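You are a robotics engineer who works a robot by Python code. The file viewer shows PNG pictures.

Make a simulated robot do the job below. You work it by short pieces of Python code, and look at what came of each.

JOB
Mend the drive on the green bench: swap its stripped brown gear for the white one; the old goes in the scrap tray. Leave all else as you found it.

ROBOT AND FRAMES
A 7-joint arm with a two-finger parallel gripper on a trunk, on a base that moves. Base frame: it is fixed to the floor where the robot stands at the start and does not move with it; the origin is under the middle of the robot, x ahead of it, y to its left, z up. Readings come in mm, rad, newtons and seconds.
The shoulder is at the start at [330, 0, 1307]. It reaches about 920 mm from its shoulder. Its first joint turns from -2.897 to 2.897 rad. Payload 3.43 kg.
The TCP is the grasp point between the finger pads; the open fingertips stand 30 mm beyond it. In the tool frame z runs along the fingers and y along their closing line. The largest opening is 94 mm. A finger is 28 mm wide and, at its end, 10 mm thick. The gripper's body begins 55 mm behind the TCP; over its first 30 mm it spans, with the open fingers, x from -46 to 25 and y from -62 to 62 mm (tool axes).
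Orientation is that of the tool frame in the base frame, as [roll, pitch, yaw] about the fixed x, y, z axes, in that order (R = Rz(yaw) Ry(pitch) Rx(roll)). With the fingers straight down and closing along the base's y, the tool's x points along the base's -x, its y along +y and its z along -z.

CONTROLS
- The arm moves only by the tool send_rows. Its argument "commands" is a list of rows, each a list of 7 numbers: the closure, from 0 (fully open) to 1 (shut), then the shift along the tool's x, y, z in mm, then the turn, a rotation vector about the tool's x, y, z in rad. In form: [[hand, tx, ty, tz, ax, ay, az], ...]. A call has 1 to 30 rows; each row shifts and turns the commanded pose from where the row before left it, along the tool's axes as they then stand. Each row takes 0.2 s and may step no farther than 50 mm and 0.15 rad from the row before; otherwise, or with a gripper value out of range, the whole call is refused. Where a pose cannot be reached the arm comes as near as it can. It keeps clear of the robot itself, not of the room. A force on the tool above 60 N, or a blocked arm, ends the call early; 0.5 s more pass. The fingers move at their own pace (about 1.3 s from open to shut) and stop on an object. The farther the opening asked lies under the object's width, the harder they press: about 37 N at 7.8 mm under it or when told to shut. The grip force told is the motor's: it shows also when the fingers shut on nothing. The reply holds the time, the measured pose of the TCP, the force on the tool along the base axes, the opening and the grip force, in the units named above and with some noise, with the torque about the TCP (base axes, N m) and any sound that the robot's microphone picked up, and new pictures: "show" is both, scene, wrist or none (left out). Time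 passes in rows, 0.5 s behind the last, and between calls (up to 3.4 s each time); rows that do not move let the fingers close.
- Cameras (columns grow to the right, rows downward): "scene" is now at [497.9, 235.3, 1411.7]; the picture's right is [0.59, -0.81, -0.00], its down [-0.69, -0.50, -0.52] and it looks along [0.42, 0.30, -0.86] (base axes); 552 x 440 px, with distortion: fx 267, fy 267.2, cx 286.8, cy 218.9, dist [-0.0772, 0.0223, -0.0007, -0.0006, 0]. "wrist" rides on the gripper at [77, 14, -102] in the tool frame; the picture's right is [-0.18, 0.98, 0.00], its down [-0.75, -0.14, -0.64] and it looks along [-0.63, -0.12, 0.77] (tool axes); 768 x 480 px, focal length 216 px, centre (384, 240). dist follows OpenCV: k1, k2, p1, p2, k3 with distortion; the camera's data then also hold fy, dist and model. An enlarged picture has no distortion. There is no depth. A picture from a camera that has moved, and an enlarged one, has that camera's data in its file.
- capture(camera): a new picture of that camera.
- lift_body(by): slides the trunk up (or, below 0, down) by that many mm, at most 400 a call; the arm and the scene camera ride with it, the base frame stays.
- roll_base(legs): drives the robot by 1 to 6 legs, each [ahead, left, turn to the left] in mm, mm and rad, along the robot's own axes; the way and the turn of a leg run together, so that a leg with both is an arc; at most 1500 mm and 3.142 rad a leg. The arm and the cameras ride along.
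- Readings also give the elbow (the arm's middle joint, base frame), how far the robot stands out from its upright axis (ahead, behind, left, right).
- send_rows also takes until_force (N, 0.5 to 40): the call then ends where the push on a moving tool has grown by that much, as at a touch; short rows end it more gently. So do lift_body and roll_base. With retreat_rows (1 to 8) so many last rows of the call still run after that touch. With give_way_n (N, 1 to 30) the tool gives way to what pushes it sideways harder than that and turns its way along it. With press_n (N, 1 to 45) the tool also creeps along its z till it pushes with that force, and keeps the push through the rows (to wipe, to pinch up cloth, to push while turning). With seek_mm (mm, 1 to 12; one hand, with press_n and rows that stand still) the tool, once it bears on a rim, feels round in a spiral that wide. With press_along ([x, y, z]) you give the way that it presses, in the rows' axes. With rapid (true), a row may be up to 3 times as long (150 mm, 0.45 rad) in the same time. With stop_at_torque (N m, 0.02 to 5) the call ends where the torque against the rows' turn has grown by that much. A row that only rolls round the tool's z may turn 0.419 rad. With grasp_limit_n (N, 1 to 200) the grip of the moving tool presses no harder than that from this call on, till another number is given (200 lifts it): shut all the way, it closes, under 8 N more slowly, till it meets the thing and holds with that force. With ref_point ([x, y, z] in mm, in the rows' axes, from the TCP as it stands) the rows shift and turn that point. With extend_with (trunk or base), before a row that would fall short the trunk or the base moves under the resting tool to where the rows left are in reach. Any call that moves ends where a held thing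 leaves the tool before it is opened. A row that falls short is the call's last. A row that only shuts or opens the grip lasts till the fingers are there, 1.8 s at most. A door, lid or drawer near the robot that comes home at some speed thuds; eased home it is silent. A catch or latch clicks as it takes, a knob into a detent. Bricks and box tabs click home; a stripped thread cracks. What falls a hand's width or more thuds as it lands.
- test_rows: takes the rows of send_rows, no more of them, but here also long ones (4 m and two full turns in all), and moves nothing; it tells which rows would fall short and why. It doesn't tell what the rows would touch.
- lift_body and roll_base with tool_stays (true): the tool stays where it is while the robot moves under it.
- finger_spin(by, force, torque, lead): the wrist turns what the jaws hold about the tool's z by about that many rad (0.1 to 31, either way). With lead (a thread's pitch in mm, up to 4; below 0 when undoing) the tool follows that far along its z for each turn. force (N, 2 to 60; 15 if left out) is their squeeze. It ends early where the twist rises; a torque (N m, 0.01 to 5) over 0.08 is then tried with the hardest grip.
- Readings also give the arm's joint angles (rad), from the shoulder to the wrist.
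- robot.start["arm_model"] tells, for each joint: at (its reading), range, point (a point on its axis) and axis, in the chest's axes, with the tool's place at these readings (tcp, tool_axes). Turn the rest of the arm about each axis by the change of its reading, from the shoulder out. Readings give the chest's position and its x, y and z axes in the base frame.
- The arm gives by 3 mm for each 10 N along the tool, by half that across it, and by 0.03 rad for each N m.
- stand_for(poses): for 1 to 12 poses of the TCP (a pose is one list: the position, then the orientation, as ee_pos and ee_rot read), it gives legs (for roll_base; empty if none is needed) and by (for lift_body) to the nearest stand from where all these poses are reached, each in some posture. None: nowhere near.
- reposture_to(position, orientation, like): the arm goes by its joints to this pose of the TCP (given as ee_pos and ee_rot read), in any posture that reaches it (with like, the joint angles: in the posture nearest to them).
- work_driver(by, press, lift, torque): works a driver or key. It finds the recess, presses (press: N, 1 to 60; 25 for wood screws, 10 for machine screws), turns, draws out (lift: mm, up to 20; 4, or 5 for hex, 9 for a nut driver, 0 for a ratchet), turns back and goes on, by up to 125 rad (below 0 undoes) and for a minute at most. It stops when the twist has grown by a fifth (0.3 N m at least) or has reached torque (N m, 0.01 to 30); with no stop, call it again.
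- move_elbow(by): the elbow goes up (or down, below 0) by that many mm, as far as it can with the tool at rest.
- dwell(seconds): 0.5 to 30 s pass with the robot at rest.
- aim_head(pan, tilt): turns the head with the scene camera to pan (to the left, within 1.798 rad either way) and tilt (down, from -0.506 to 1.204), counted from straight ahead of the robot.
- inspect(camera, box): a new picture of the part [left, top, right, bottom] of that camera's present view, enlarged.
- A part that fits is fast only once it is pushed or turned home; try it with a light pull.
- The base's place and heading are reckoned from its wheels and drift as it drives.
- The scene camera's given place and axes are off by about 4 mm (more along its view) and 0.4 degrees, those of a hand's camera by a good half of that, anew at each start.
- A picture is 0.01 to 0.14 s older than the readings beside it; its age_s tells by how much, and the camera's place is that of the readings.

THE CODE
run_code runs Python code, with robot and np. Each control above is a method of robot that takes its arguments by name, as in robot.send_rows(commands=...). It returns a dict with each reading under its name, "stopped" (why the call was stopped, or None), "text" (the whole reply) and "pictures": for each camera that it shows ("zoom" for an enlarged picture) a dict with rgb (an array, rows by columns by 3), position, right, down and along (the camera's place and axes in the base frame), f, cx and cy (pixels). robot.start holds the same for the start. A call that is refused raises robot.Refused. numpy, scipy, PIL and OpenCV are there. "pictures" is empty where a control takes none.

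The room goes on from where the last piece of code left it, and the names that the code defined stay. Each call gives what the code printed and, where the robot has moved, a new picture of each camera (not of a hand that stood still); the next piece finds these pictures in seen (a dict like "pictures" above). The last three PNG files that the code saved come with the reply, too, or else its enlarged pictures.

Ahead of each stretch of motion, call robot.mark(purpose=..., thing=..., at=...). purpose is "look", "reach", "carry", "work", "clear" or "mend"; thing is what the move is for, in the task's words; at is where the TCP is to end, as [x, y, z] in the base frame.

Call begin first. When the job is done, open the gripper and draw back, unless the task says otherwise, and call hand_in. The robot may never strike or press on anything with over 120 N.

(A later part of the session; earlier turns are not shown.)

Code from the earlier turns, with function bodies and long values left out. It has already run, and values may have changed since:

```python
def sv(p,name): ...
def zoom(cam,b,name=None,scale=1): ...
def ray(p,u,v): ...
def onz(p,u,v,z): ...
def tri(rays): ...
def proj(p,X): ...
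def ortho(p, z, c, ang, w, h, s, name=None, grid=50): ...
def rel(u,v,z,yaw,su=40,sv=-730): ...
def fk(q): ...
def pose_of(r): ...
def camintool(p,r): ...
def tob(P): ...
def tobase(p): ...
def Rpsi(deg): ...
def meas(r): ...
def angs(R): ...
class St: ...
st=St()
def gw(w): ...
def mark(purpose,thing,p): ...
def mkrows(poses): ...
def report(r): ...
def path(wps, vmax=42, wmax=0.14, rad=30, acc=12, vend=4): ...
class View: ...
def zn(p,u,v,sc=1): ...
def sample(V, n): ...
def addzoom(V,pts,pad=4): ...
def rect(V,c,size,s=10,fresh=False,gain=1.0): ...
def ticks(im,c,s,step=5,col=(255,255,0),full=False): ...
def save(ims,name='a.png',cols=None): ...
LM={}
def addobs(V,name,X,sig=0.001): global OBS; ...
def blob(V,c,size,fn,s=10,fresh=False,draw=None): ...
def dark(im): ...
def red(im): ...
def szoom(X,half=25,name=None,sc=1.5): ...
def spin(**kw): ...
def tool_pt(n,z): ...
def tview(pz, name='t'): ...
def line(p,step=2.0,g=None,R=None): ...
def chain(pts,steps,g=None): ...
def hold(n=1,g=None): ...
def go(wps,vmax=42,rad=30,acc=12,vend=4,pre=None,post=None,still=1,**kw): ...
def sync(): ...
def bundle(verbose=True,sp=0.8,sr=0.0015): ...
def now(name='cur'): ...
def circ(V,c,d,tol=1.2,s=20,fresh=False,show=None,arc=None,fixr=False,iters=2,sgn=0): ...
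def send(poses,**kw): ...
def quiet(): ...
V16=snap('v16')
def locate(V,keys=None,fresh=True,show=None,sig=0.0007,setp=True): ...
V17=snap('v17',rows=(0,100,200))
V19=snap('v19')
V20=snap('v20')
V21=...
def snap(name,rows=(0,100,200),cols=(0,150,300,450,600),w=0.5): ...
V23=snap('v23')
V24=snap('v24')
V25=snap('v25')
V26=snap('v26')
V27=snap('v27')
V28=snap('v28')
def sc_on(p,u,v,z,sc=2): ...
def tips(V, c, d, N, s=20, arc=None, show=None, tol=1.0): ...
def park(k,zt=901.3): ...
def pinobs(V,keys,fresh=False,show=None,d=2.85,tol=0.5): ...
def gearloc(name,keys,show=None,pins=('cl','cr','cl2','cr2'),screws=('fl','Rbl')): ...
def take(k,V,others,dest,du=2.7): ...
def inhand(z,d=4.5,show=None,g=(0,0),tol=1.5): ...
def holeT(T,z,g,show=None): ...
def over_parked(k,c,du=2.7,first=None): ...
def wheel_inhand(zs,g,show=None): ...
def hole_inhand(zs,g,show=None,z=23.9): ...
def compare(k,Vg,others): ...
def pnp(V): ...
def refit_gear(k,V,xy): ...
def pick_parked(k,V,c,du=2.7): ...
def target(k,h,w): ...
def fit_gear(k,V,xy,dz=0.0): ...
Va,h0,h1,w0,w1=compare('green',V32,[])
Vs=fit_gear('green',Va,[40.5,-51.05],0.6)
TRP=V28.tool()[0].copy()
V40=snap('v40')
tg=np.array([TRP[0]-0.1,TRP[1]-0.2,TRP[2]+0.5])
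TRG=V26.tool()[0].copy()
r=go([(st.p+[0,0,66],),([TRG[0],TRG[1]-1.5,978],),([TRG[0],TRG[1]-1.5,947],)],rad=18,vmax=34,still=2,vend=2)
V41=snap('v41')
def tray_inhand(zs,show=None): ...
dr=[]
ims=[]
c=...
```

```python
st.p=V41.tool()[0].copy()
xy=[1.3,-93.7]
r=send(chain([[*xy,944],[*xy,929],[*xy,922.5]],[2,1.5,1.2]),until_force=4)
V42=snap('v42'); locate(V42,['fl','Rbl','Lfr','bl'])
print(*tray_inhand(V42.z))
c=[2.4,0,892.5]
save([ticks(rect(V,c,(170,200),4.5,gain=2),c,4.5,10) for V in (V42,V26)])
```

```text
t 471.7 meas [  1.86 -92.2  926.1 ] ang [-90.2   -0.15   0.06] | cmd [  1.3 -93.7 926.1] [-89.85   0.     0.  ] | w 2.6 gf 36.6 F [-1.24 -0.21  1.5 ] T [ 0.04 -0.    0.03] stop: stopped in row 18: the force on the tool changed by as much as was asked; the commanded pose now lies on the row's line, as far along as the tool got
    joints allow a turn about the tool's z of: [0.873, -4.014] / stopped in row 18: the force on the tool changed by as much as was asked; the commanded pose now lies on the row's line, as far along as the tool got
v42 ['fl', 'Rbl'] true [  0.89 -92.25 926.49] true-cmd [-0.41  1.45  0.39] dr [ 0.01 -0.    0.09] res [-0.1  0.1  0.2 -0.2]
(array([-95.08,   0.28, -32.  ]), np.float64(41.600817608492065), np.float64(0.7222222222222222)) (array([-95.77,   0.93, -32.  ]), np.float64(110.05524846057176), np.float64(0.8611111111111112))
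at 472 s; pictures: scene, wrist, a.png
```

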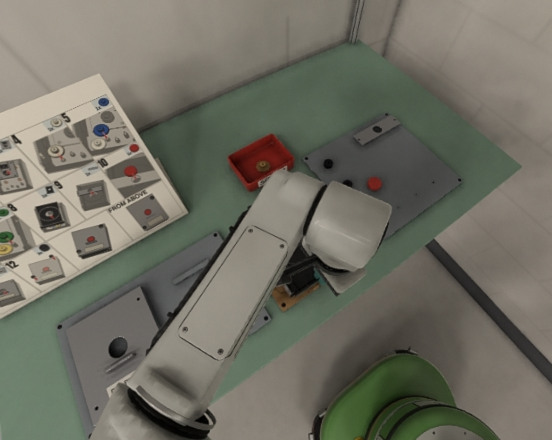

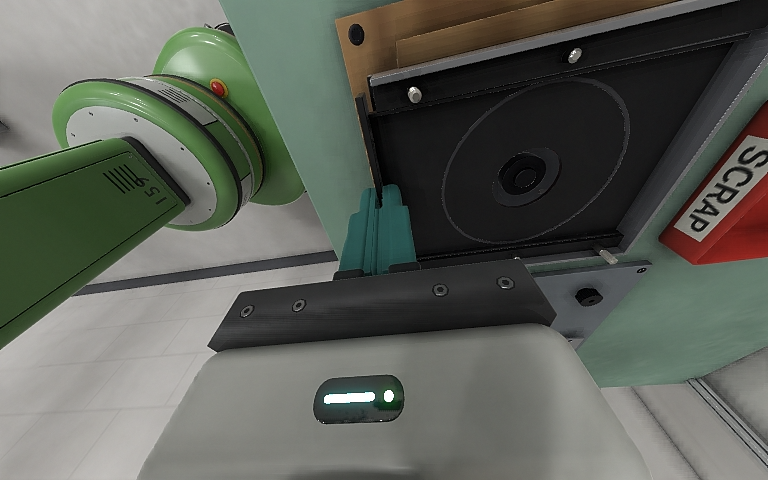

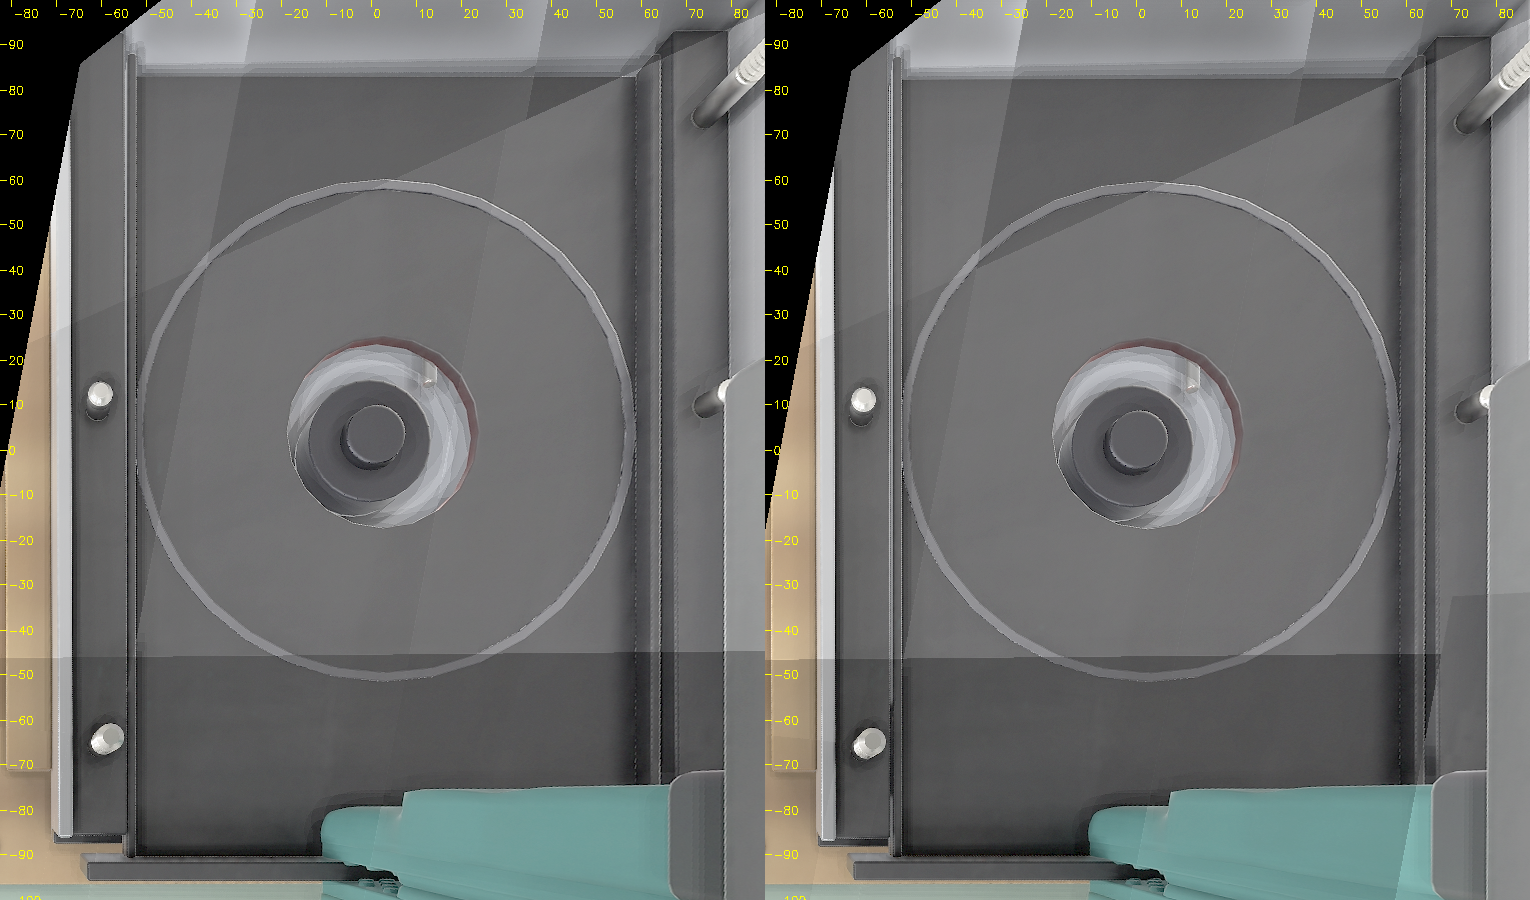

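```python
st.p=V42.tool()[0].copy()
mark('clear','disc tray',[st.p[0],st.p[1],960])
r=send([(st.p+[0,0,0.0],st.R,gw(13))])
V43=snap('v43'); locate(V43,['fl','Rbl','Lfr','bl'])
print(*tray_inhand(V43.z))
# bridge pins: triangulate from the earlier views
LM['bpL']=np.array([-61.2,4.4,906.0]); LM['bpR']=np.array([66.7,4.6,906.0])
dr=[]
for V in (V16,V20,V24,V26,V43):
    for k in ('bpL','bpR','stud2'): dr.append(ticks(rect(V,LM[k],10,20,fresh=V is V43),LM[k],20,2))
save(dr,cols=6)
```

```text
t 472.5 meas [  0.68 -93.49 926.2 ] ang [-90.03  -0.21   0.06] | cmd [  0.89 -92.25 926.49] [-89.85   0.     0.  ] | w 12.9 gf 0.0 F [-0.37  0.76 -0.4 ] T [-0.02 -0.    0.01] stop: None
    mean force: [0.03, 0.05, 0.61] / joints allow a turn about the tool's z of: [0.873, -4.014]
v43 ['fl', 'Rbl'] true [  1.64 -92.59 926.37] true-cmd [ 0.75 -0.34 -0.12] dr [ 0.   -0.   -0.06] res [ 0.1 -0.  -0.1  0.2]
(array([-94.33,  -0.14, -32.  ]), np.float64(39.659315622654496), np.float64(0.5)) (array([-96.14,   0.79, -32.  ]), np.float64(110.37650592219647), np.float64(0.8555555555555555))
at 473 s; pictures: scene, wrist, a.png
```

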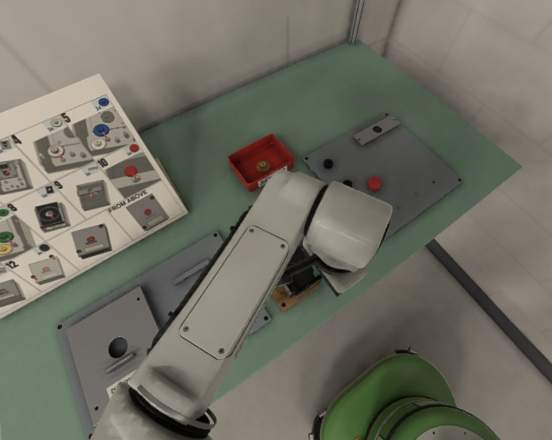

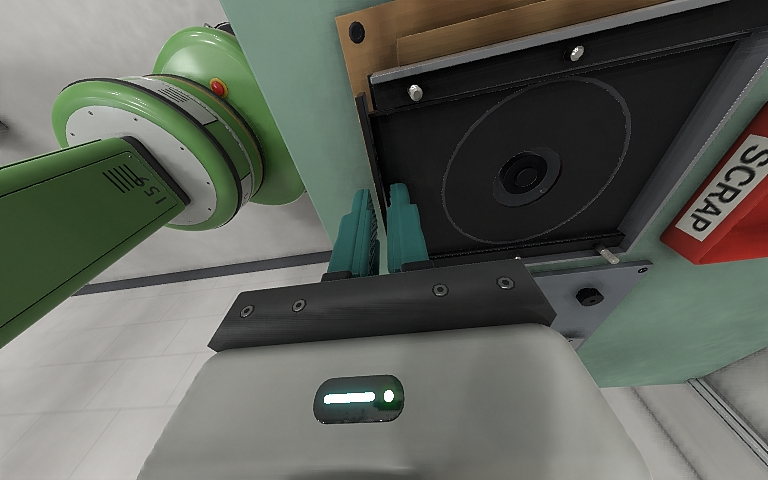

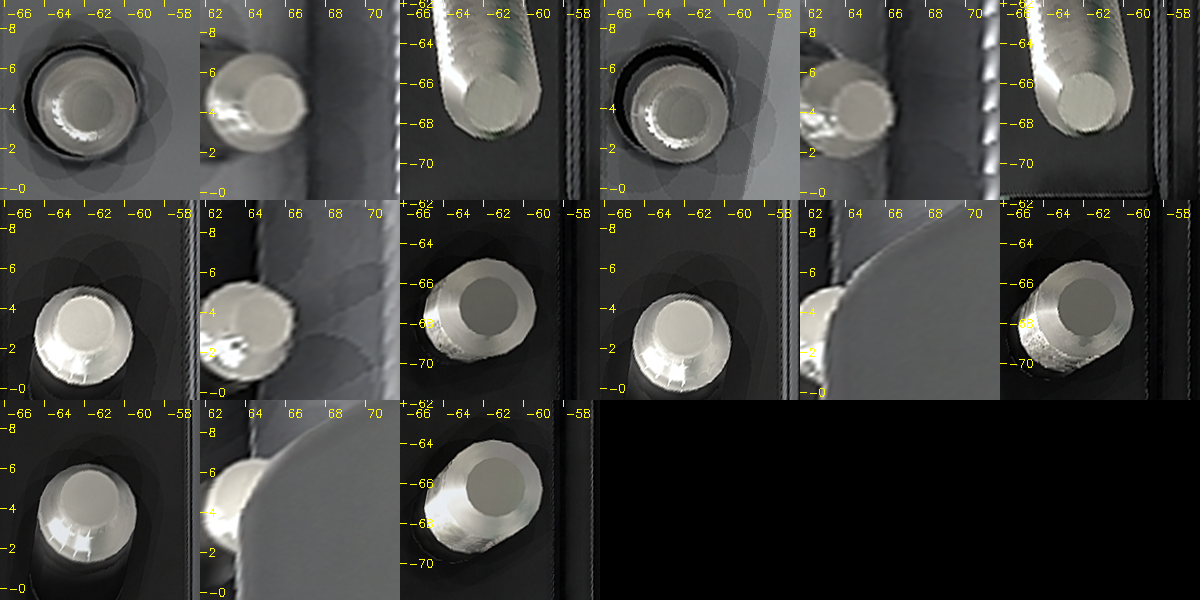

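```python
def best_circ(V,c,d,span=1.2,step=0.6,tol=0.45,s=24,show=None,fixr=True,arc=None):
    best=None
    for du in np.arange(-span,span+0.01,step):
        for dv in np.arange(-span,span+0.01,step):
            b=circ(V,np.array(c,float)+[du,dv,0],d,tol=tol,s=s,fixr=fixr,arc=arc)
            if b is not None and abs(b[1]-d)<0.25*max(1,d/8) and (best is None or b[2]>best[2]): best=b
    if show is not None and best is not None: circ(V,best[0],best[1],tol=0.15,s=s,fixr=True,show=show,arc=arc)
    return best
addzoom(V43,[LM['stud']]); addzoom(V43,[[2.7,4.4,890]])
dr=[]; res={}
for V in (V26,V43):
    sh=np.array([0,0.0,0]) if V is V26 else np.array([0,1.0,0])
    res[V.name]=dict(bpL=best_circ(V,[-61,3.2,906]+sh,2.85,0.6,show=dr),stud2=best_circ(V,[-60.9,-67,918.9]+sh,2.9,0.6,show=dr),
       stud=best_circ(V,LM['stud']+sh,2.9,1.2,show=dr),hub=best_circ(V,[1.0,2.6,892.5]+sh,12.8,0.6,s=12,show=dr,fixr=False))
    print(V.name,res[V.name])
save(dr,cols=4)
```

```text
v26 {'bpL': (array([-61.33,   2.99, 906.  ]), np.float64(2.8541979477979678), np.float64(0.475)), 'stud2': (array([-61.82, -67.17, 918.9 ]), np.float64(2.9017772710952823), np.float64(0.9666666666666667)), 'stud': (array([ 65.51,  64.8 , 918.75]), np.float64(2.9949370199118097), np.float64(0.9333333333333333)), 'hub': (array([  0.3 ,   2.22, 892.5 ]), np.float64(12.806666712696686), np.float64(0.75))}
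v43 {'bpL': (array([-61.73,   4.47, 906.  ]), np.float64(3.025928091887861), np.float64(0.6416666666666667)), 'stud2': (array([-61.38, -66.16, 918.9 ]), np.float64(2.9417718150075087), np.float64(1.0)), 'stud': (array([ 66.25,  66.41, 918.75]), np.float64(2.9891889164460514), np.float64(0.9333333333333333)), 'hub': (array([  1.05,   3.64, 892.5 ]), np.float64(13.076257824193913), np.float64(0.8333333333333334))}
at 473 s; pictures: a.png
```

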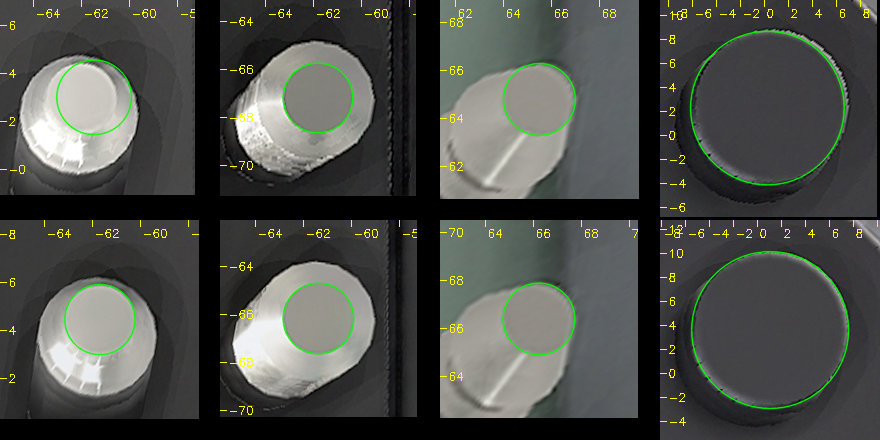

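```python
for V in (V24,V25,V26,V42,V43):
    b=circ(V,[2.6,4.3,892.46],110.8,tol=1.0,s=6); o=V.cam()[0]; print(V.name,b,'z ring',o[2]-(o[2]-892.46)*110.84/b[1])
ims=[]
for V in (V25,V43):
    for c in ([-56,-88,898],[-54,80,898],[60,80,898]): ims.append(ticks(rect(V,c,26,16,gain=2.2,fresh=V is V43),c,16,2))
save(ims,cols=3)
```

```text
v24 (array([  2.87,   4.48, 892.46]), np.float64(110.71974283041453), np.float64(0.85)) z ring 892.2874728983951
v25 (array([  2.98,   4.64, 892.46]), np.float64(111.14930947948748), np.float64(0.8333333333333334)) z ring 892.8315160747525
v26 (array([  3.05,   4.21, 892.46]), np.float64(111.0243139799562), np.float64(0.85)) z ring 892.6824012213108
v42 (array([  2.99,   4.45, 892.46]), np.float64(111.40809881937075), np.float64(0.925)) z ring 893.1537474408054
v43 (array([  3.45,   4.25, 892.46]), np.float64(111.51461069448835), np.float64(0.8666666666666667)) z ring 893.2821754278701
at 473 s; pictures: a.png
```

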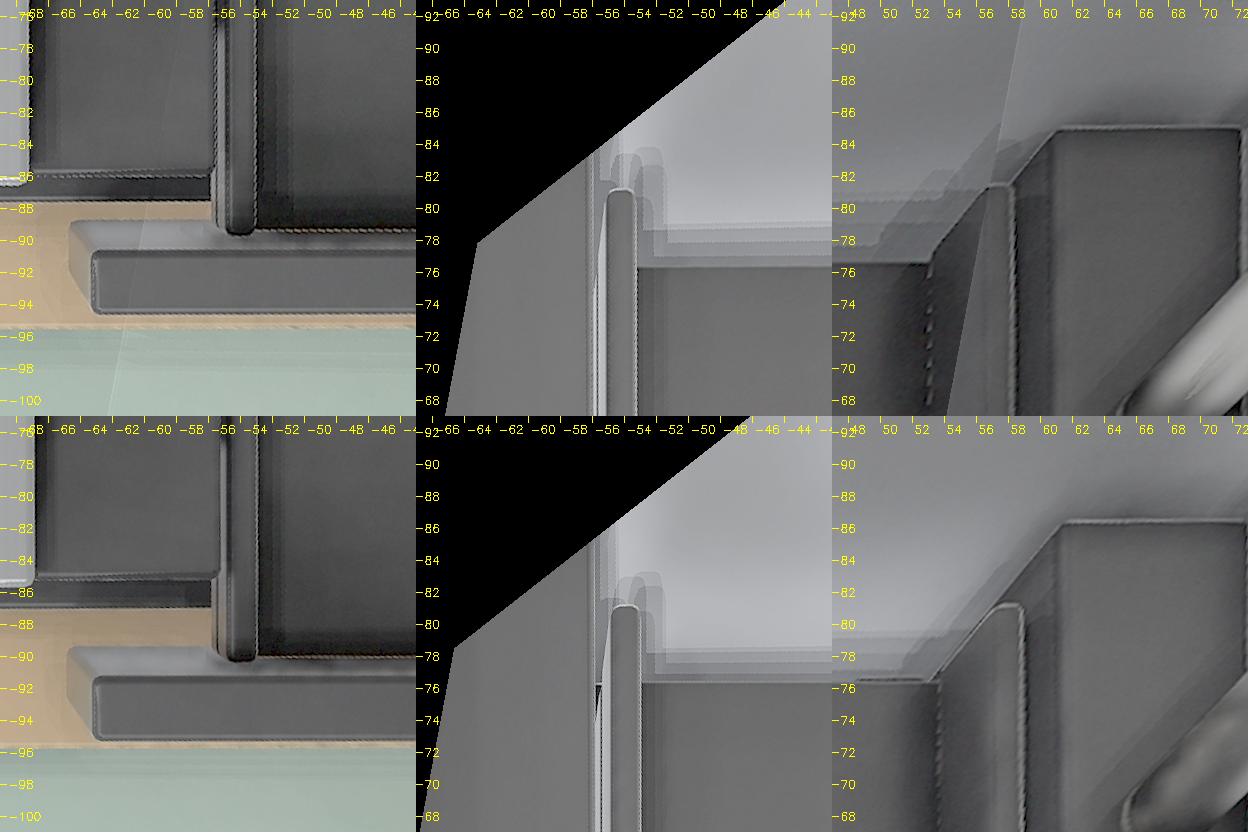

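```python
st.p=V43.tool()[0].copy()
mark('work','disc tray',st.p+[0,6.5,0])
p0=st.p.copy()
ps=chain([p0+[0,3.5,0],p0+[0,7.6,0]],[1.8,0.6])
r=send(ps,until_force=2.0)
V44=snap('v44'); locate(V44,['fl','Rbl','Lfr','bl'])
ims=[]
for V in (V25,V44):
    for c in ([-56,-88,898],[-54,80,898],[60,80,898]): ims.append(ticks(rect(V,c,26,16,gain=2.2,fresh=V is V44),c,16,2))
save(ims,cols=3)
```

```text
t 474.5 meas [  1.26 -85.02 926.4 ] ang [-90.03  -0.21   0.06] | cmd [  1.64 -84.99 926.37] [-89.85   0.     0.  ] | w 13.0 gf 0.2 F [-0.48 -0.79 -0.4 ] T [-0.   -0.01 -0.02] stop: None
    joints allow a turn about the tool's z of: [0.873, -4.014]
skip Rbl (array([150.17, 167.64, 867.54]), np.float64(9.328740943473516), np.float64(0.575))
v44 ['fl'] true [  1.05 -85.72 926.49] true-cmd [-0.58 -0.73  0.12] dr [-0.  0.  0.] res [-0.1 -0. ]
at 475 s; pictures: scene, wrist, a.png
```

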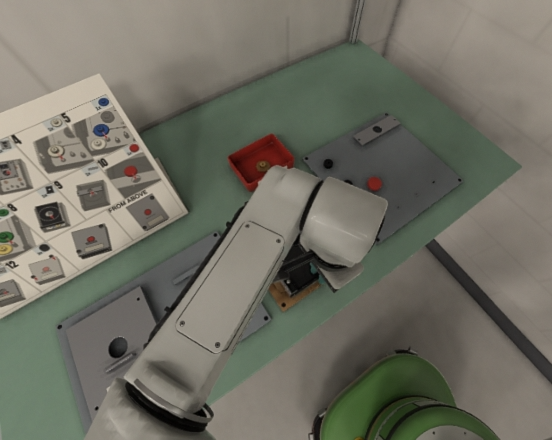

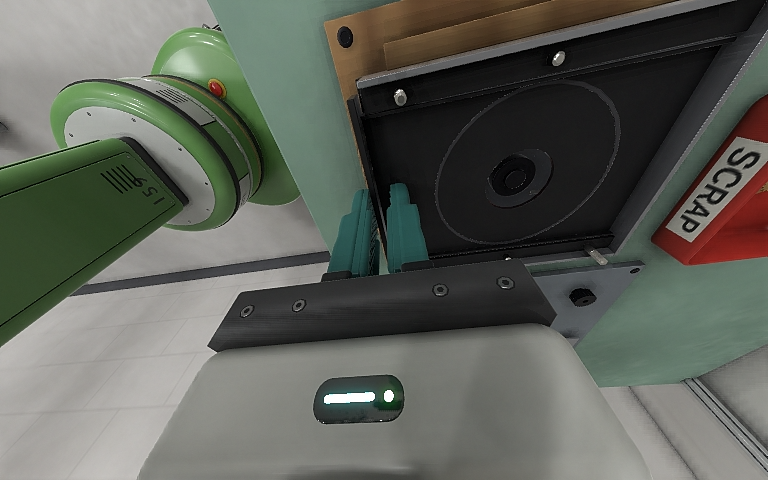

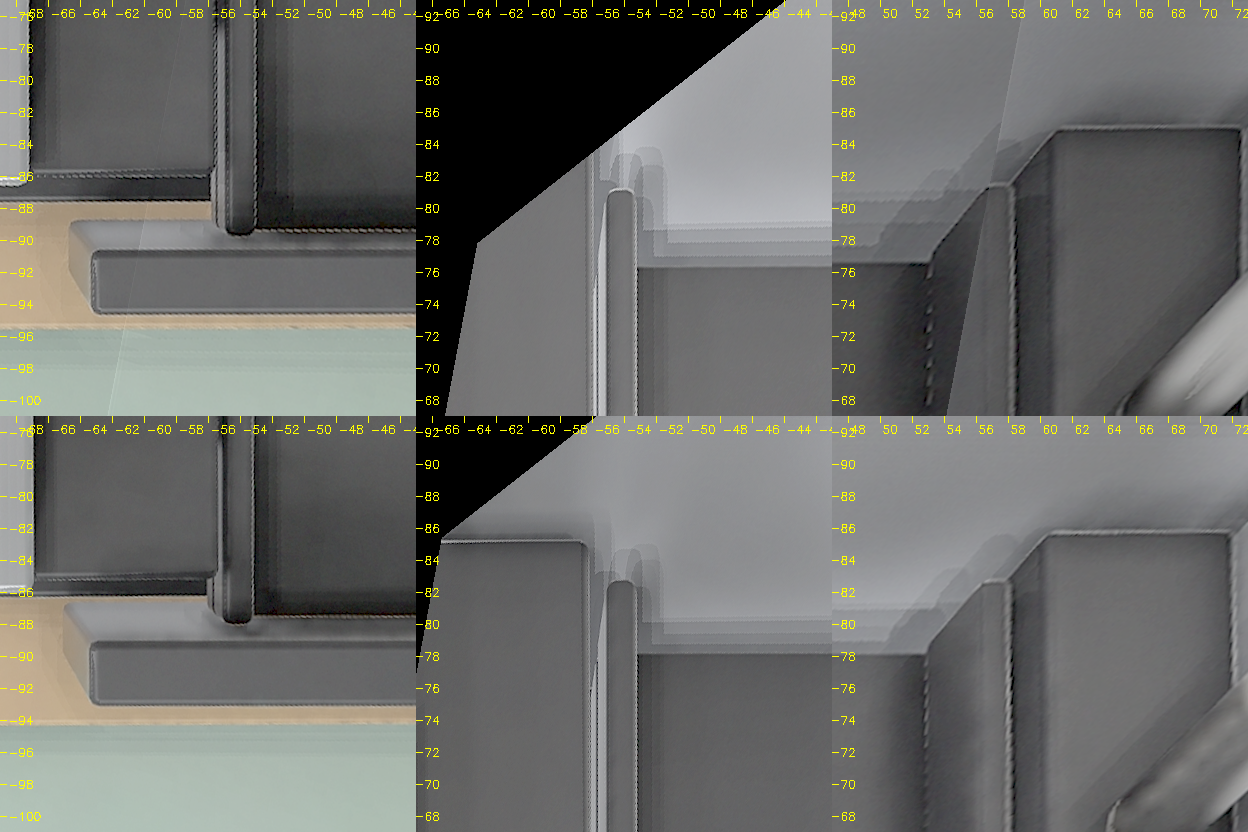

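```python
st.p=V44.tool()[0].copy()
mark('clear','disc tray',[st.p[0],st.p[1]-3,960])
pre=[(st.p+[0,-3,1],st.R,st.g)]
send(pre)
BP=V23.tool()[0].copy(); print(BP,V21.tool()[0])
mark('reach','bridge',BP)
r=go([([st.p[0],st.p[1],966],),([BP[0],BP[1],958],-90,gw(46)),(BP+[0,0,20],)],rad=20,still=1,vend=2)
V45=snap('v45'); locate(V45,['Rbr','Rbl'])
dr=[]
def bridge_holes(V,c,z,show=None,right=True):
    out=[best_circ(V,[c[0]-64,c[1],z],6.0,1.2,s=16,show=show)]
    out.append(best_circ(V,[c[0],c[1],z],25,1.2,s=8,show=show,fixr=False,tol=0.7))
    if right: out.append(best_circ(V,[c[0]+64,c[1],z],6.0,1.2,s=16,show=show))
    return out
addzoom(V45,[[291.5,135.8,878]]);addzoom(V45,[[355.5,135.8,878]]);addzoom(V45,[[419.5,135.8,878]])
print(bridge_holes(V45,[355.5,135.8],878,dr)); print(bridge_holes(V23,[355.5,135.8],878,dr,False)); save(dr,cols=3)
sz8=szoom([0,5,900],58,'z0.png',2)
```

```text
t 475.0 meas [  0.66 -87.98 926.9 ] ang [-90.03  -0.21   0.06] | cmd [  1.05 -88.72 927.49] [-89.85   0.     0.  ] | w 12.9 gf 0.0 F [ 0.61  0.53 -0.6 ] T [-0.03  0.03 -0.01] stop: None
    joints allow a turn about the tool's z of: [0.873, -4.014]
[356.15 135.78 901.2 ] [  2.57   4.67 924.8 ]
t 478.6 meas [357.72 136.21 919.4 ] ang [-90.03  -0.21   0.06] | cmd [356.15 135.78 921.2 ] [-90.   0.   0.] | w 45.9 gf 0.0 F [-0.23 -0.66 -0.1 ] T [ 0.01 -0.03 -0.01] stop: None
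    joints allow a turn about the tool's z of: [2.618, -4.887]
no marks
[(array([291.68, 135.07, 878.  ]), np.float64(5.754325706008721), np.float64(1.0)), (array([355.29, 135.25, 878.  ]), np.float64(24.22741421407775), np.float64(0.7416666666666667)), (array([420.28, 135.21, 878.  ]), np.float64(6.07032569606499), np.float64(0.9666666666666667))]
[(array([291.61, 135.89, 878.  ]), np.float64(5.758317730861821), np.float64(0.875)), (array([355.48, 135.89, 878.  ]), np.float64(25.442861519046954), np.float64(0.7416666666666667))]
at 479 s; pictures: scene, wrist, a.png, z0.png
```

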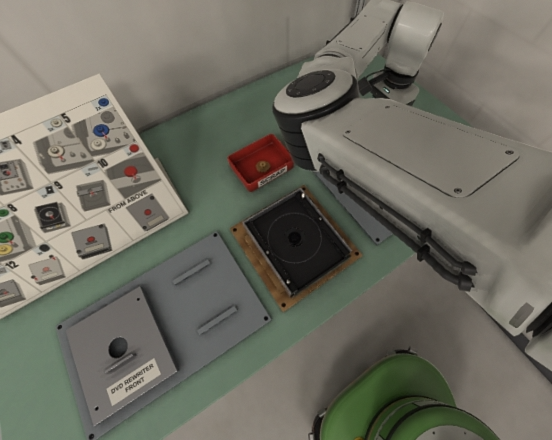

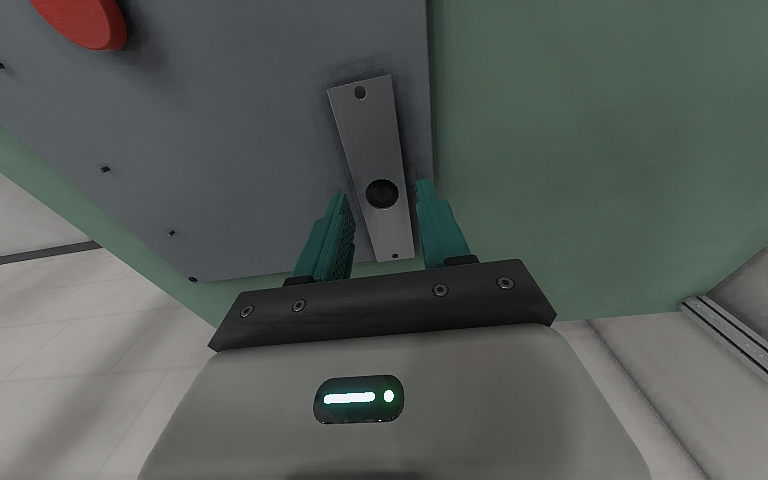

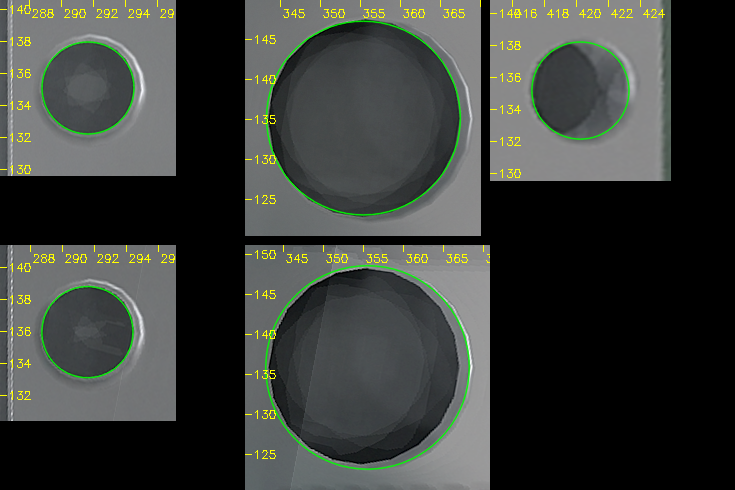

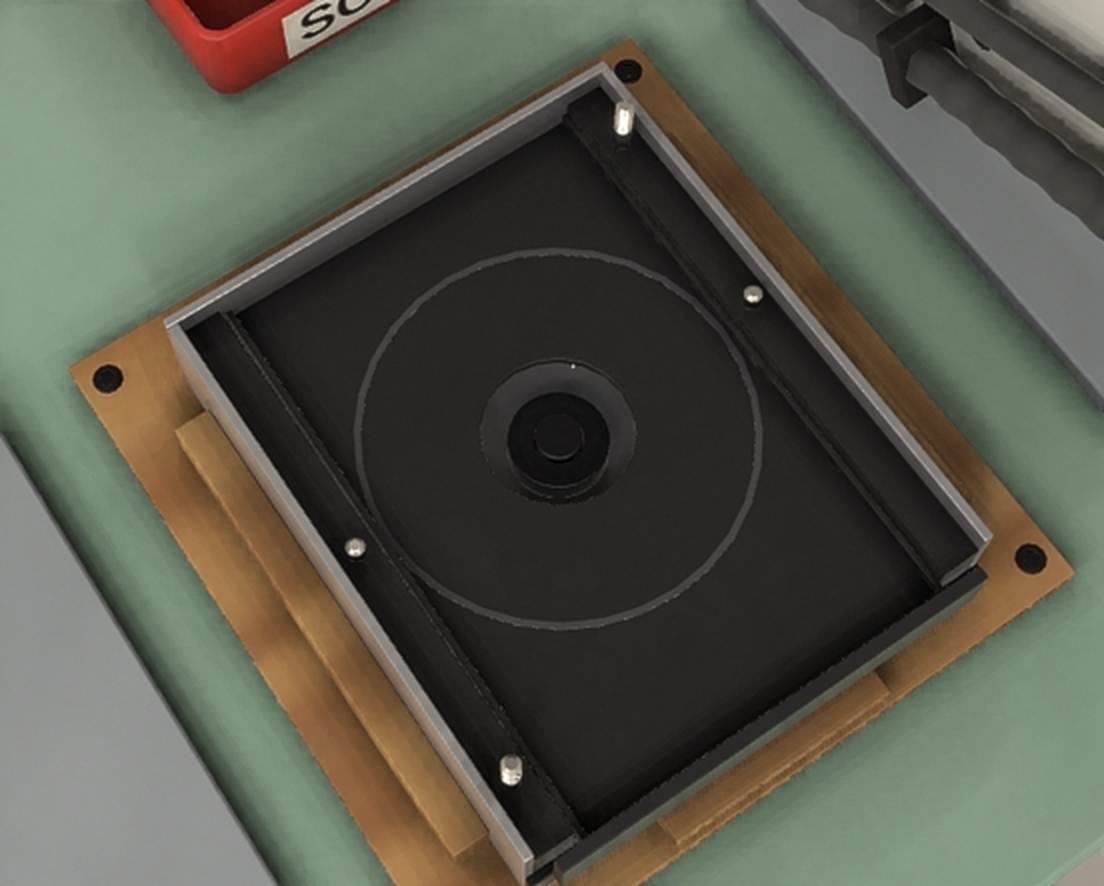

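```python
st.p=V45.tool()[0].copy()
tg=np.array([356.2,135.15,901.4])
r=send(chain([tg+[0,0,5],tg],[4,1.5]),until_force=3)
r=send(hold(1,1.0),grasp_limit_n=30)
assert 34<r['width']<36.5
BG=V21.tool()[0].copy()
mark('carry','bridge',BG+[0,0.8,0])
r=go([(st.p+[0,0,64],),([BG[0],BG[1]+0.8,970],-89.95),([BG[0],BG[1]+0.8,936],)],rad=18,still=2,vend=2)
V46=snap('v46'); locate(V46,['fl','Rbl','Lfr','bl'])
ims=[]
for V in (V21,V46):
    T=tview(V.z)
    if V is V46:
        addzoom(T,[[0,-64,-23.5]]); addzoom(T,[[0,60,-23.5]]); addzoom(V46,[LM['stud2']]);addzoom(V46,[LM['stud']])
    for c in ([0,-64.5,-23.5],[0,63.5,-23.5],[17,-68,-23.5]): ims.append(ticks(rect(T,c,16,24,gain=1.5),c,24,2))
save(ims,cols=3); print(angs(V21.tool()[1]),angs(V46.tool()[1]))
```

```text
t 480.5 meas [355.97 134.49 899.7 ] ang [-90.03  -0.21   0.06] | cmd [356.2  135.15 901.4 ] [-90.   0.   0.] | w 45.9 gf 0.0 F [ 0.04  0.41 -0.3 ] T [ 0.02  0.02 -0.02] stop: None
    joints allow a turn about the tool's z of: [2.618, -4.014]
t 481.8 meas [356.62 133.63 901.3 ] ang [-90.03  -0.21   0.06] | cmd [356.2  135.15 901.4 ] [-90.   0.   0.] | w 35.4 gf 28.9 F [0.16 0.16 0.7 ] T [-0.04 -0.02 -0.01] stop: None
    mean force: [-0.02, -0.19, 0.06] / joints allow a turn about the tool's z of: [2.618, -4.014]
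t 485.3 meas [  2.95   4.59 936.  ] ang [-90.03  -0.21   0.06] | cmd [  2.57   5.47 936.  ] [-89.95   0.     0.  ] | w 35.4 gf 28.4 F [ 0.28 -0.73 -0.6 ] T [-0.03 -0.02  0.01] stop: None
    mean force: [0.08, 0.3, -0.43] / joints allow a turn about the tool's z of: [1.745, -4.014]
v46 ['fl', 'Rbl'] true [  1.96   4.47 936.27] true-cmd [-0.61 -1.    0.27] dr [-0.    0.   -0.03] res [-0.  -0.1 -0.1  0.1]
[-90.06  -0.14   0.22] [-90.06  -0.21   0.06]
at 485 s; pictures: scene, wrist, a.png
```

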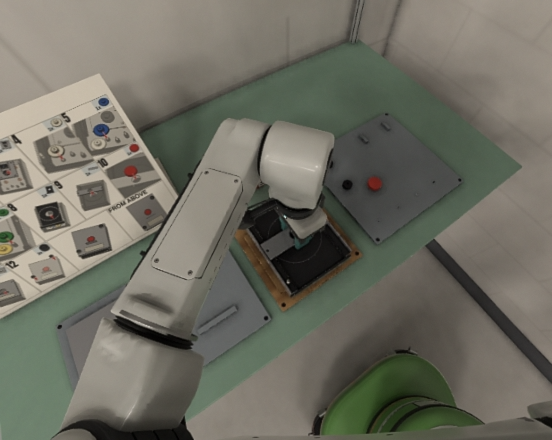

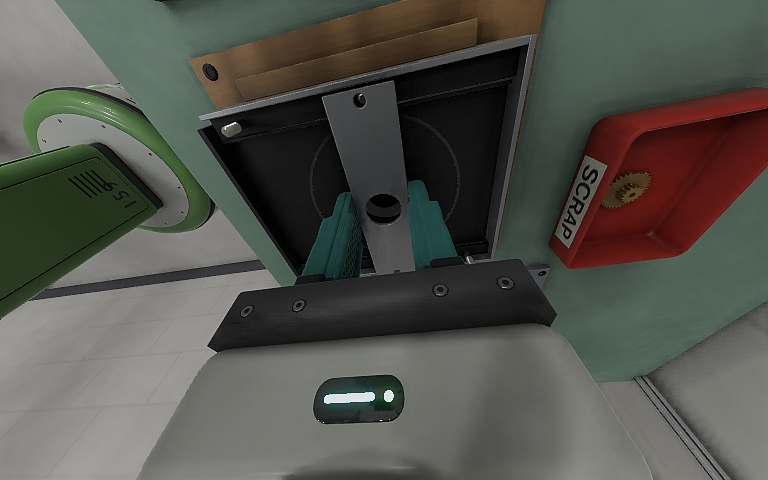

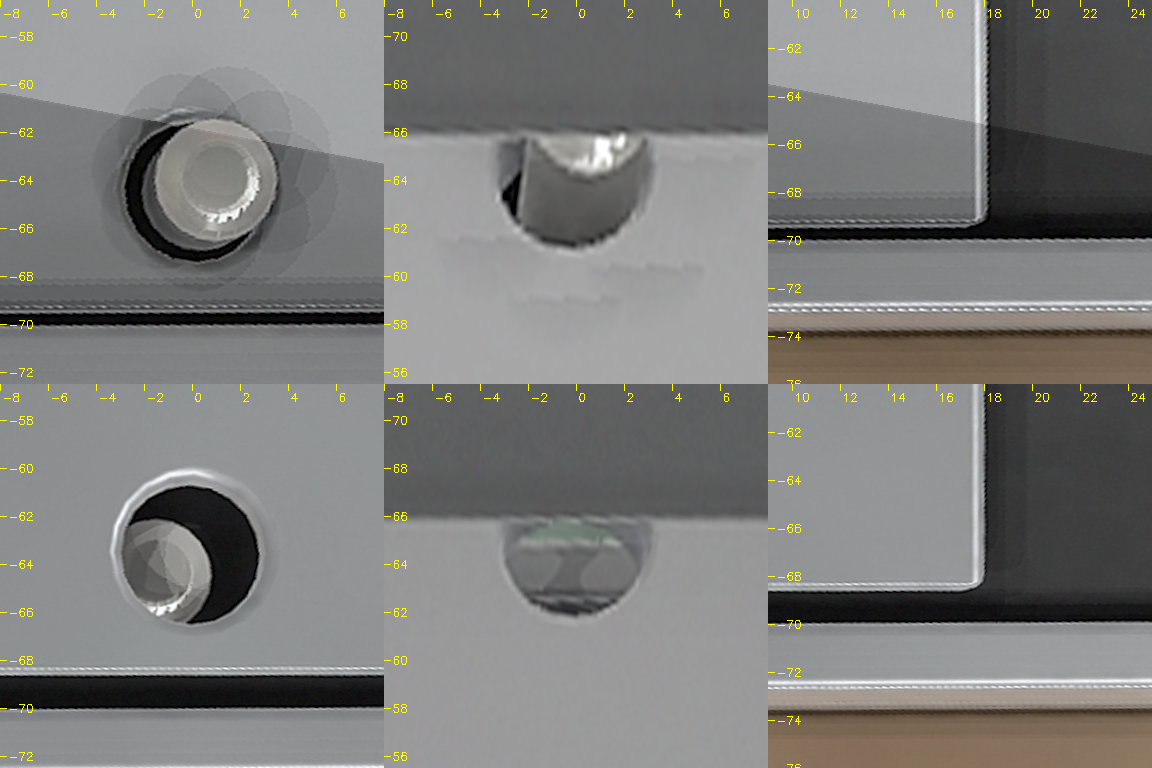

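```python
st.p=V46.tool()[0].copy()
xy=[st.p[0]+0.05,st.p[1]+0.3]
r=send(chain([[*xy,933.5],[*xy,928],[*xy,921.5]],[1.2,0.8,1.2]),until_force=6)
V47=snap('v47'); locate(V47,['fl','Rbl','Lfr','bl'])
ims=[]
for V in (V21,V47):
    T=tview(V.z)
    if V is V47:
        addzoom(T,[[0,-64,-23.5]]); addzoom(T,[[0,60,-23.5]])
    for c in ([0,-64.5,-23.5],[0,63.5,-23.5],[17,-68,-23.5]): ims.append(ticks(rect(T,c,16,24,gain=1.5),c,24,2))
save(ims,cols=3)
```

```text
t 489.1 meas [  2.81   6.01 924.2 ] ang [-89.92  -0.21   0.06] | cmd [  2.01   4.77 924.2 ] [-89.95   0.     0.  ] | w 35.4 gf 28.7 F [ 0.41 -0.35  1.3 ] T [-0.02  0.02  0.  ] stop: stopped in row 16: the force on the tool changed by as much as was asked; the commanded pose now lies on the row's line, as far along as the tool got
    joints allow a turn about the tool's z of: [1.745, -4.014] / stopped in row 16: the force on the tool changed by as much as was asked; the commanded pose now lies on the row's line, as far along as the tool got
v47 ['fl', 'Rbl'] true [  2.38   5.57 924.42] true-cmd [0.38 0.8  0.22] dr [ 0.02 -0.02 -0.09] res [ 0.1 -0.2 -0.1  0.3]
at 489 s; pictures: scene, wrist, a.png
```

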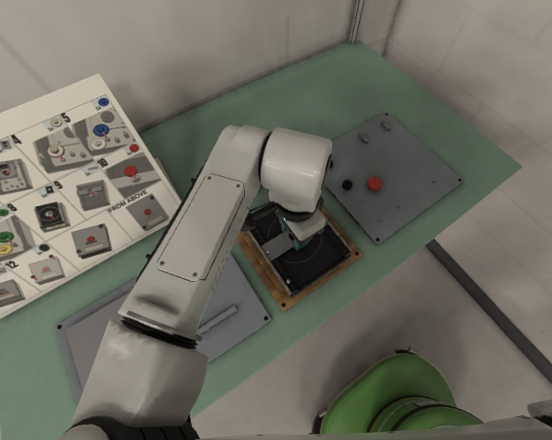

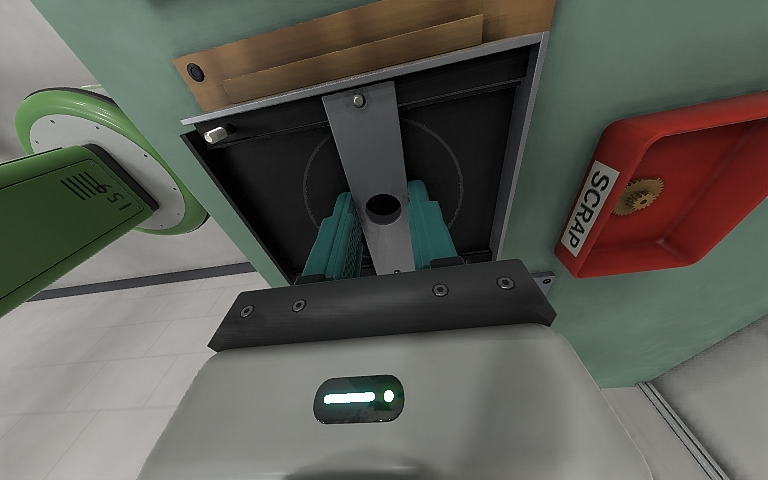

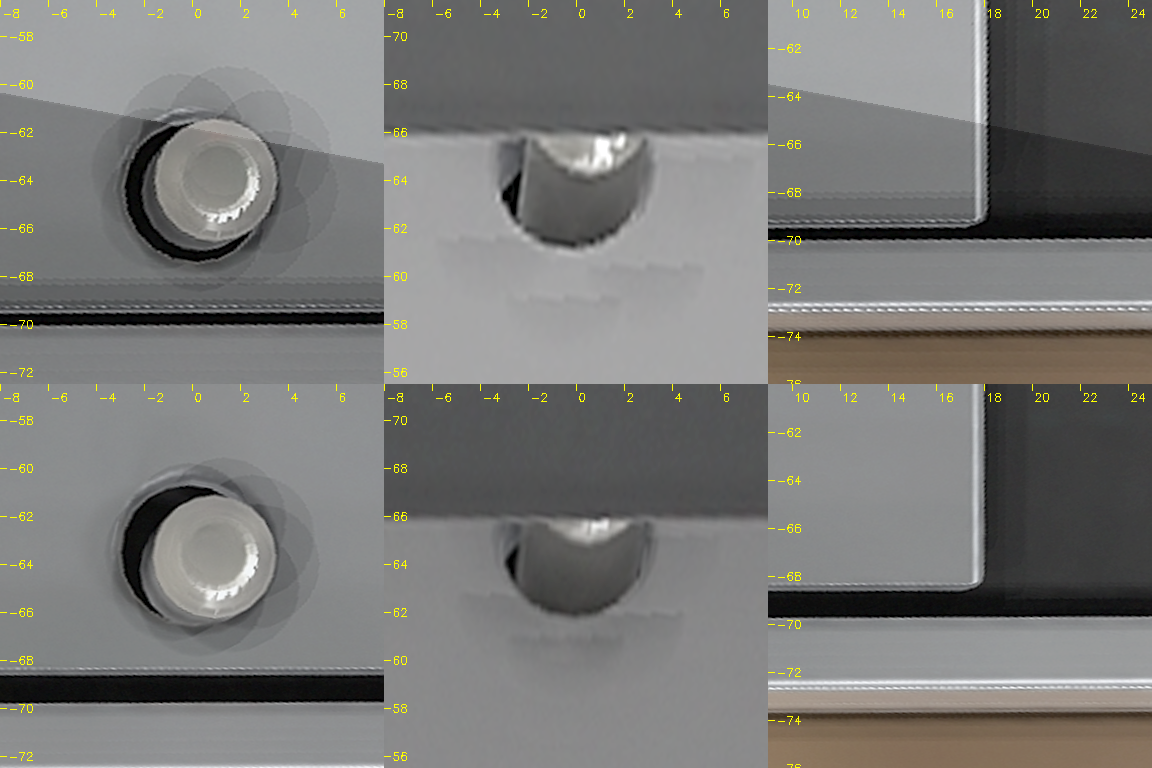

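```python
st.p=V47.tool()[0].copy()
mark('clear','bridge',[st.p[0],st.p[1],960])
r=send([(st.p+[0,0,0.6],st.R,gw(44))])
V48=snap('v48'); locate(V48,['fl','Rbl']); dr=[]
addzoom(V48,[[-61.5,5,901.3]]); addzoom(V48,[[2.6,5,901.3]])
hh=best_circ(V48,[2.7,5.4,901.3],25.3,0.6,s=10,show=dr,fixr=False,tol=0.4); print(hh)
PPk=V19.tool()[0].copy(); print(PPk,V17.tool()[0])
mark('reach','red clamp',PPk)
r=go([([st.p[0],st.p[1],964],),([PPk[0],PPk[1],960],-90,gw(42)),(PPk+[0,0,18],)],rad=20,still=1,vend=2)
V49=snap('v49'); locate(V49,['Rfl','Rbl'])
pk=circ(V49,[PPk[0],PPk[1],PPk[2]-24],32,tol=2,s=8,fresh=True,show=dr,arc=(-100,100)); print(pk)
Tp=tview(V17.z); print('in hand at removal',circ(Tp,[0,0,-24],32,tol=1.5,s=8,show=dr,arc=(40,140)))
save(dr)
```

```text
t 489.8 meas [  2.32   5.23 924.9 ] ang [-89.92  -0.21   0.06] | cmd [  2.38   5.57 925.02] [-89.95   0.     0.  ] | w 44.3 gf 0.0 F [ 0.64  0.31 -0.1 ] T [-0.   -0.01  0.  ] stop: None
    joints allow a turn about the tool's z of: [1.745, -4.014]
v48 ['fl', 'Rbl'] true [  2.27   5.69 925.08] true-cmd [-0.12  0.12  0.06] dr [ 0.02 -0.02 -0.08] res [ 0.1 -0.2 -0.1  0.3]
(array([  2.62,   5.57, 901.3 ]), np.float64(25.163785990990352), np.float64(0.775))
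[235.44  15.69 904.56] [  1.88   4.84 933.13]
t 492.4 meas [233.3   14.95 923.7 ] ang [-90.03  -0.21   0.11] | cmd [235.44  15.69 922.56] [-90.   0.   0.] | w 41.9 gf 0.1 F [-0.28  0.73  0.1 ] T [ 0.01 -0.01  0.06] stop: None
    joints allow a turn about the tool's z of: [2.967, -3.491]
v49 ['Rfl'] true [234.25  15.71 922.84] true-cmd [-1.19  0.03  0.27] dr [ 0. -0. -0.] res [ 0. -0.]
(array([235.17,  15.6 , 880.56]), np.float64(31.71938747135562), np.float64(0.97))
in hand at removal (array([ -0.05,   0.4 , -24.  ]), np.float64(31.092120476736607), np.float64(0.94))
at 492 s; pictures: scene, wrist, a.png
```

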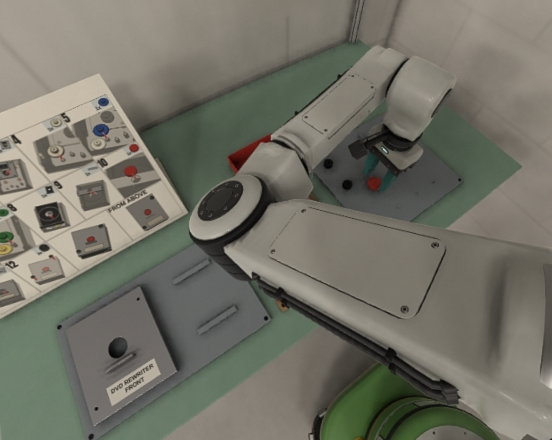

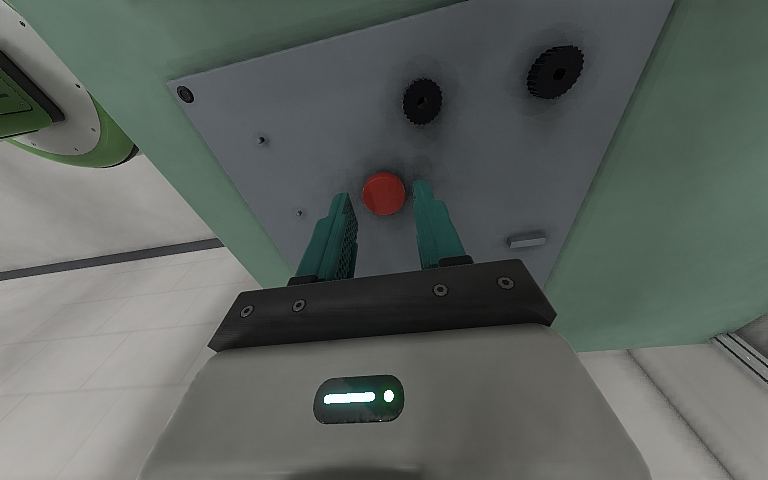

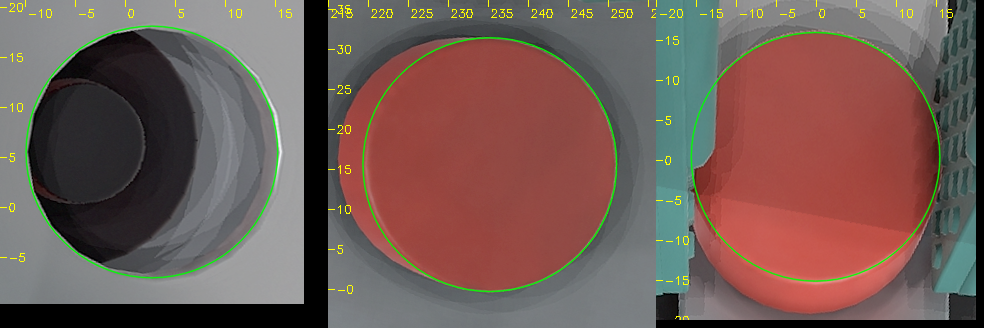

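```python
st.p=V49.tool()[0].copy()
tg=np.array([235.1,15.6,904.8])
r=send(chain([tg+[0,0,5],tg],[4,1.7]),until_force=3)
r=send(hold(1,1.0),grasp_limit_n=25)
assert 29.5<r['width']<32
mark('carry','red clamp',[2.5,5.5,933.1])
r=go([(st.p+[0,0,62],),([2.5,5.5,972],-90),([2.5,5.5,944.5],)],rad=18,still=2,vend=2)
V50=snap('v50'); locate(V50,['fl','Rbl','Lfr','bl'])
dr=[]
for V in (V17,V50):
    T=tview(V.z)
    if V is V50: addzoom(T,[[0,0,-24]])
    a=circ(T,[0,0,-24],31.5,tol=1.5,s=10,show=dr,arc=(50,130),fixr=True); b=circ(T,[0.7,-4,-24],30,tol=1.2,s=10,show=dr,arc=(225,315),fixr=True)
    print(V.name,a,b,'far',a[0][1]+a[1]/2,'near',b[0][1]-b[1]/2)
addzoom(V50,[LM['stud2']]); print(best_circ(V50,LM['stud2']+[0,0.8,0],2.9,0.6,show=dr), LM['stud2'])
addzoom(V50,[LM['bpL']]); print(best_circ(V50,[-61.5,4.9,905],2.85,0.6,show=dr)); print(best_circ(V48,[-61.5,4.9,905],2.85,0.6,show=dr))
save(dr,cols=4)
```

```text
t 494.2 meas [234.89  15.57 903.9 ] ang [-90.03  -0.21   0.06] | cmd [235.1  15.6 904.8] [-90.   0.   0.] | w 41.9 gf 0.0 F [-0.01 -0.63 -0.4 ] T [ 0.02 -0.03  0.02] stop: None
    joints allow a turn about the tool's z of: [2.967, -3.491]
t 495.6 meas [236.46  15.24 904.4 ] ang [-89.92  -0.21   0.06] | cmd [235.1  15.6 904.8] [-90.   0.   0.] | w 30.2 gf 20.4 F [-0.32 -0.31  0.7 ] T [-0.01  0.03 -0.02] stop: None
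    mean force: [-0.12, 0.0, 0.48] / joints allow a turn about the tool's z of: [2.967, -3.491]
t 498.5 meas [  3.66   6.04 944.3 ] ang [-89.92  -0.21   0.06] | cmd [  2.5   5.5 944.5] [-90.   0.   0.] | w 30.2 gf 19.9 F [ 0.   0.  -0.8] T [ 0.01  0.01 -0.02] stop: None
    mean force: [0.0, -0.01, -0.29] / joints allow a turn about the tool's z of: [1.745, -3.84]
v50 ['fl', 'Rbl'] true [  3.43   6.21 943.97] true-cmd [ 0.93  0.71 -0.53] dr [ 0.02 -0.02 -0.07] res [ 0.1 -0.1 -0.2  0.3]
v17 (array([ -0.04,   0.18, -24.  ]), np.float64(31.499909589740696), np.float64(1.0)) (array([ -0.87,  -4.19, -24.  ]), np.float64(30.00002097851015), np.float64(1.0)) far 15.930560815351798 near -19.18859109172921
v50 (array([ -0.12,  -1.58, -24.  ]), np.float64(31.499909297865344), np.float64(1.0)) (array([  1.91,  -3.59, -24.  ]), np.float64(29.999982625612844), np.float64(0.3333333333333333)) far 14.1684755324254 near -18.5888466710155
(array([-61.52, -65.84, 918.89]), np.float64(2.9635633425583987), np.float64(0.7166666666666667)) [-61.16 -66.8  918.89]
(array([-61.96,   4.8 , 905.  ]), np.float64(2.944879821660913), np.float64(0.8666666666666667))
(array([-61.86,   4.87, 905.  ]), np.float64(2.9683222371578206), np.float64(0.8083333333333333))
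at 499 s; pictures: scene, wrist, a.png
```

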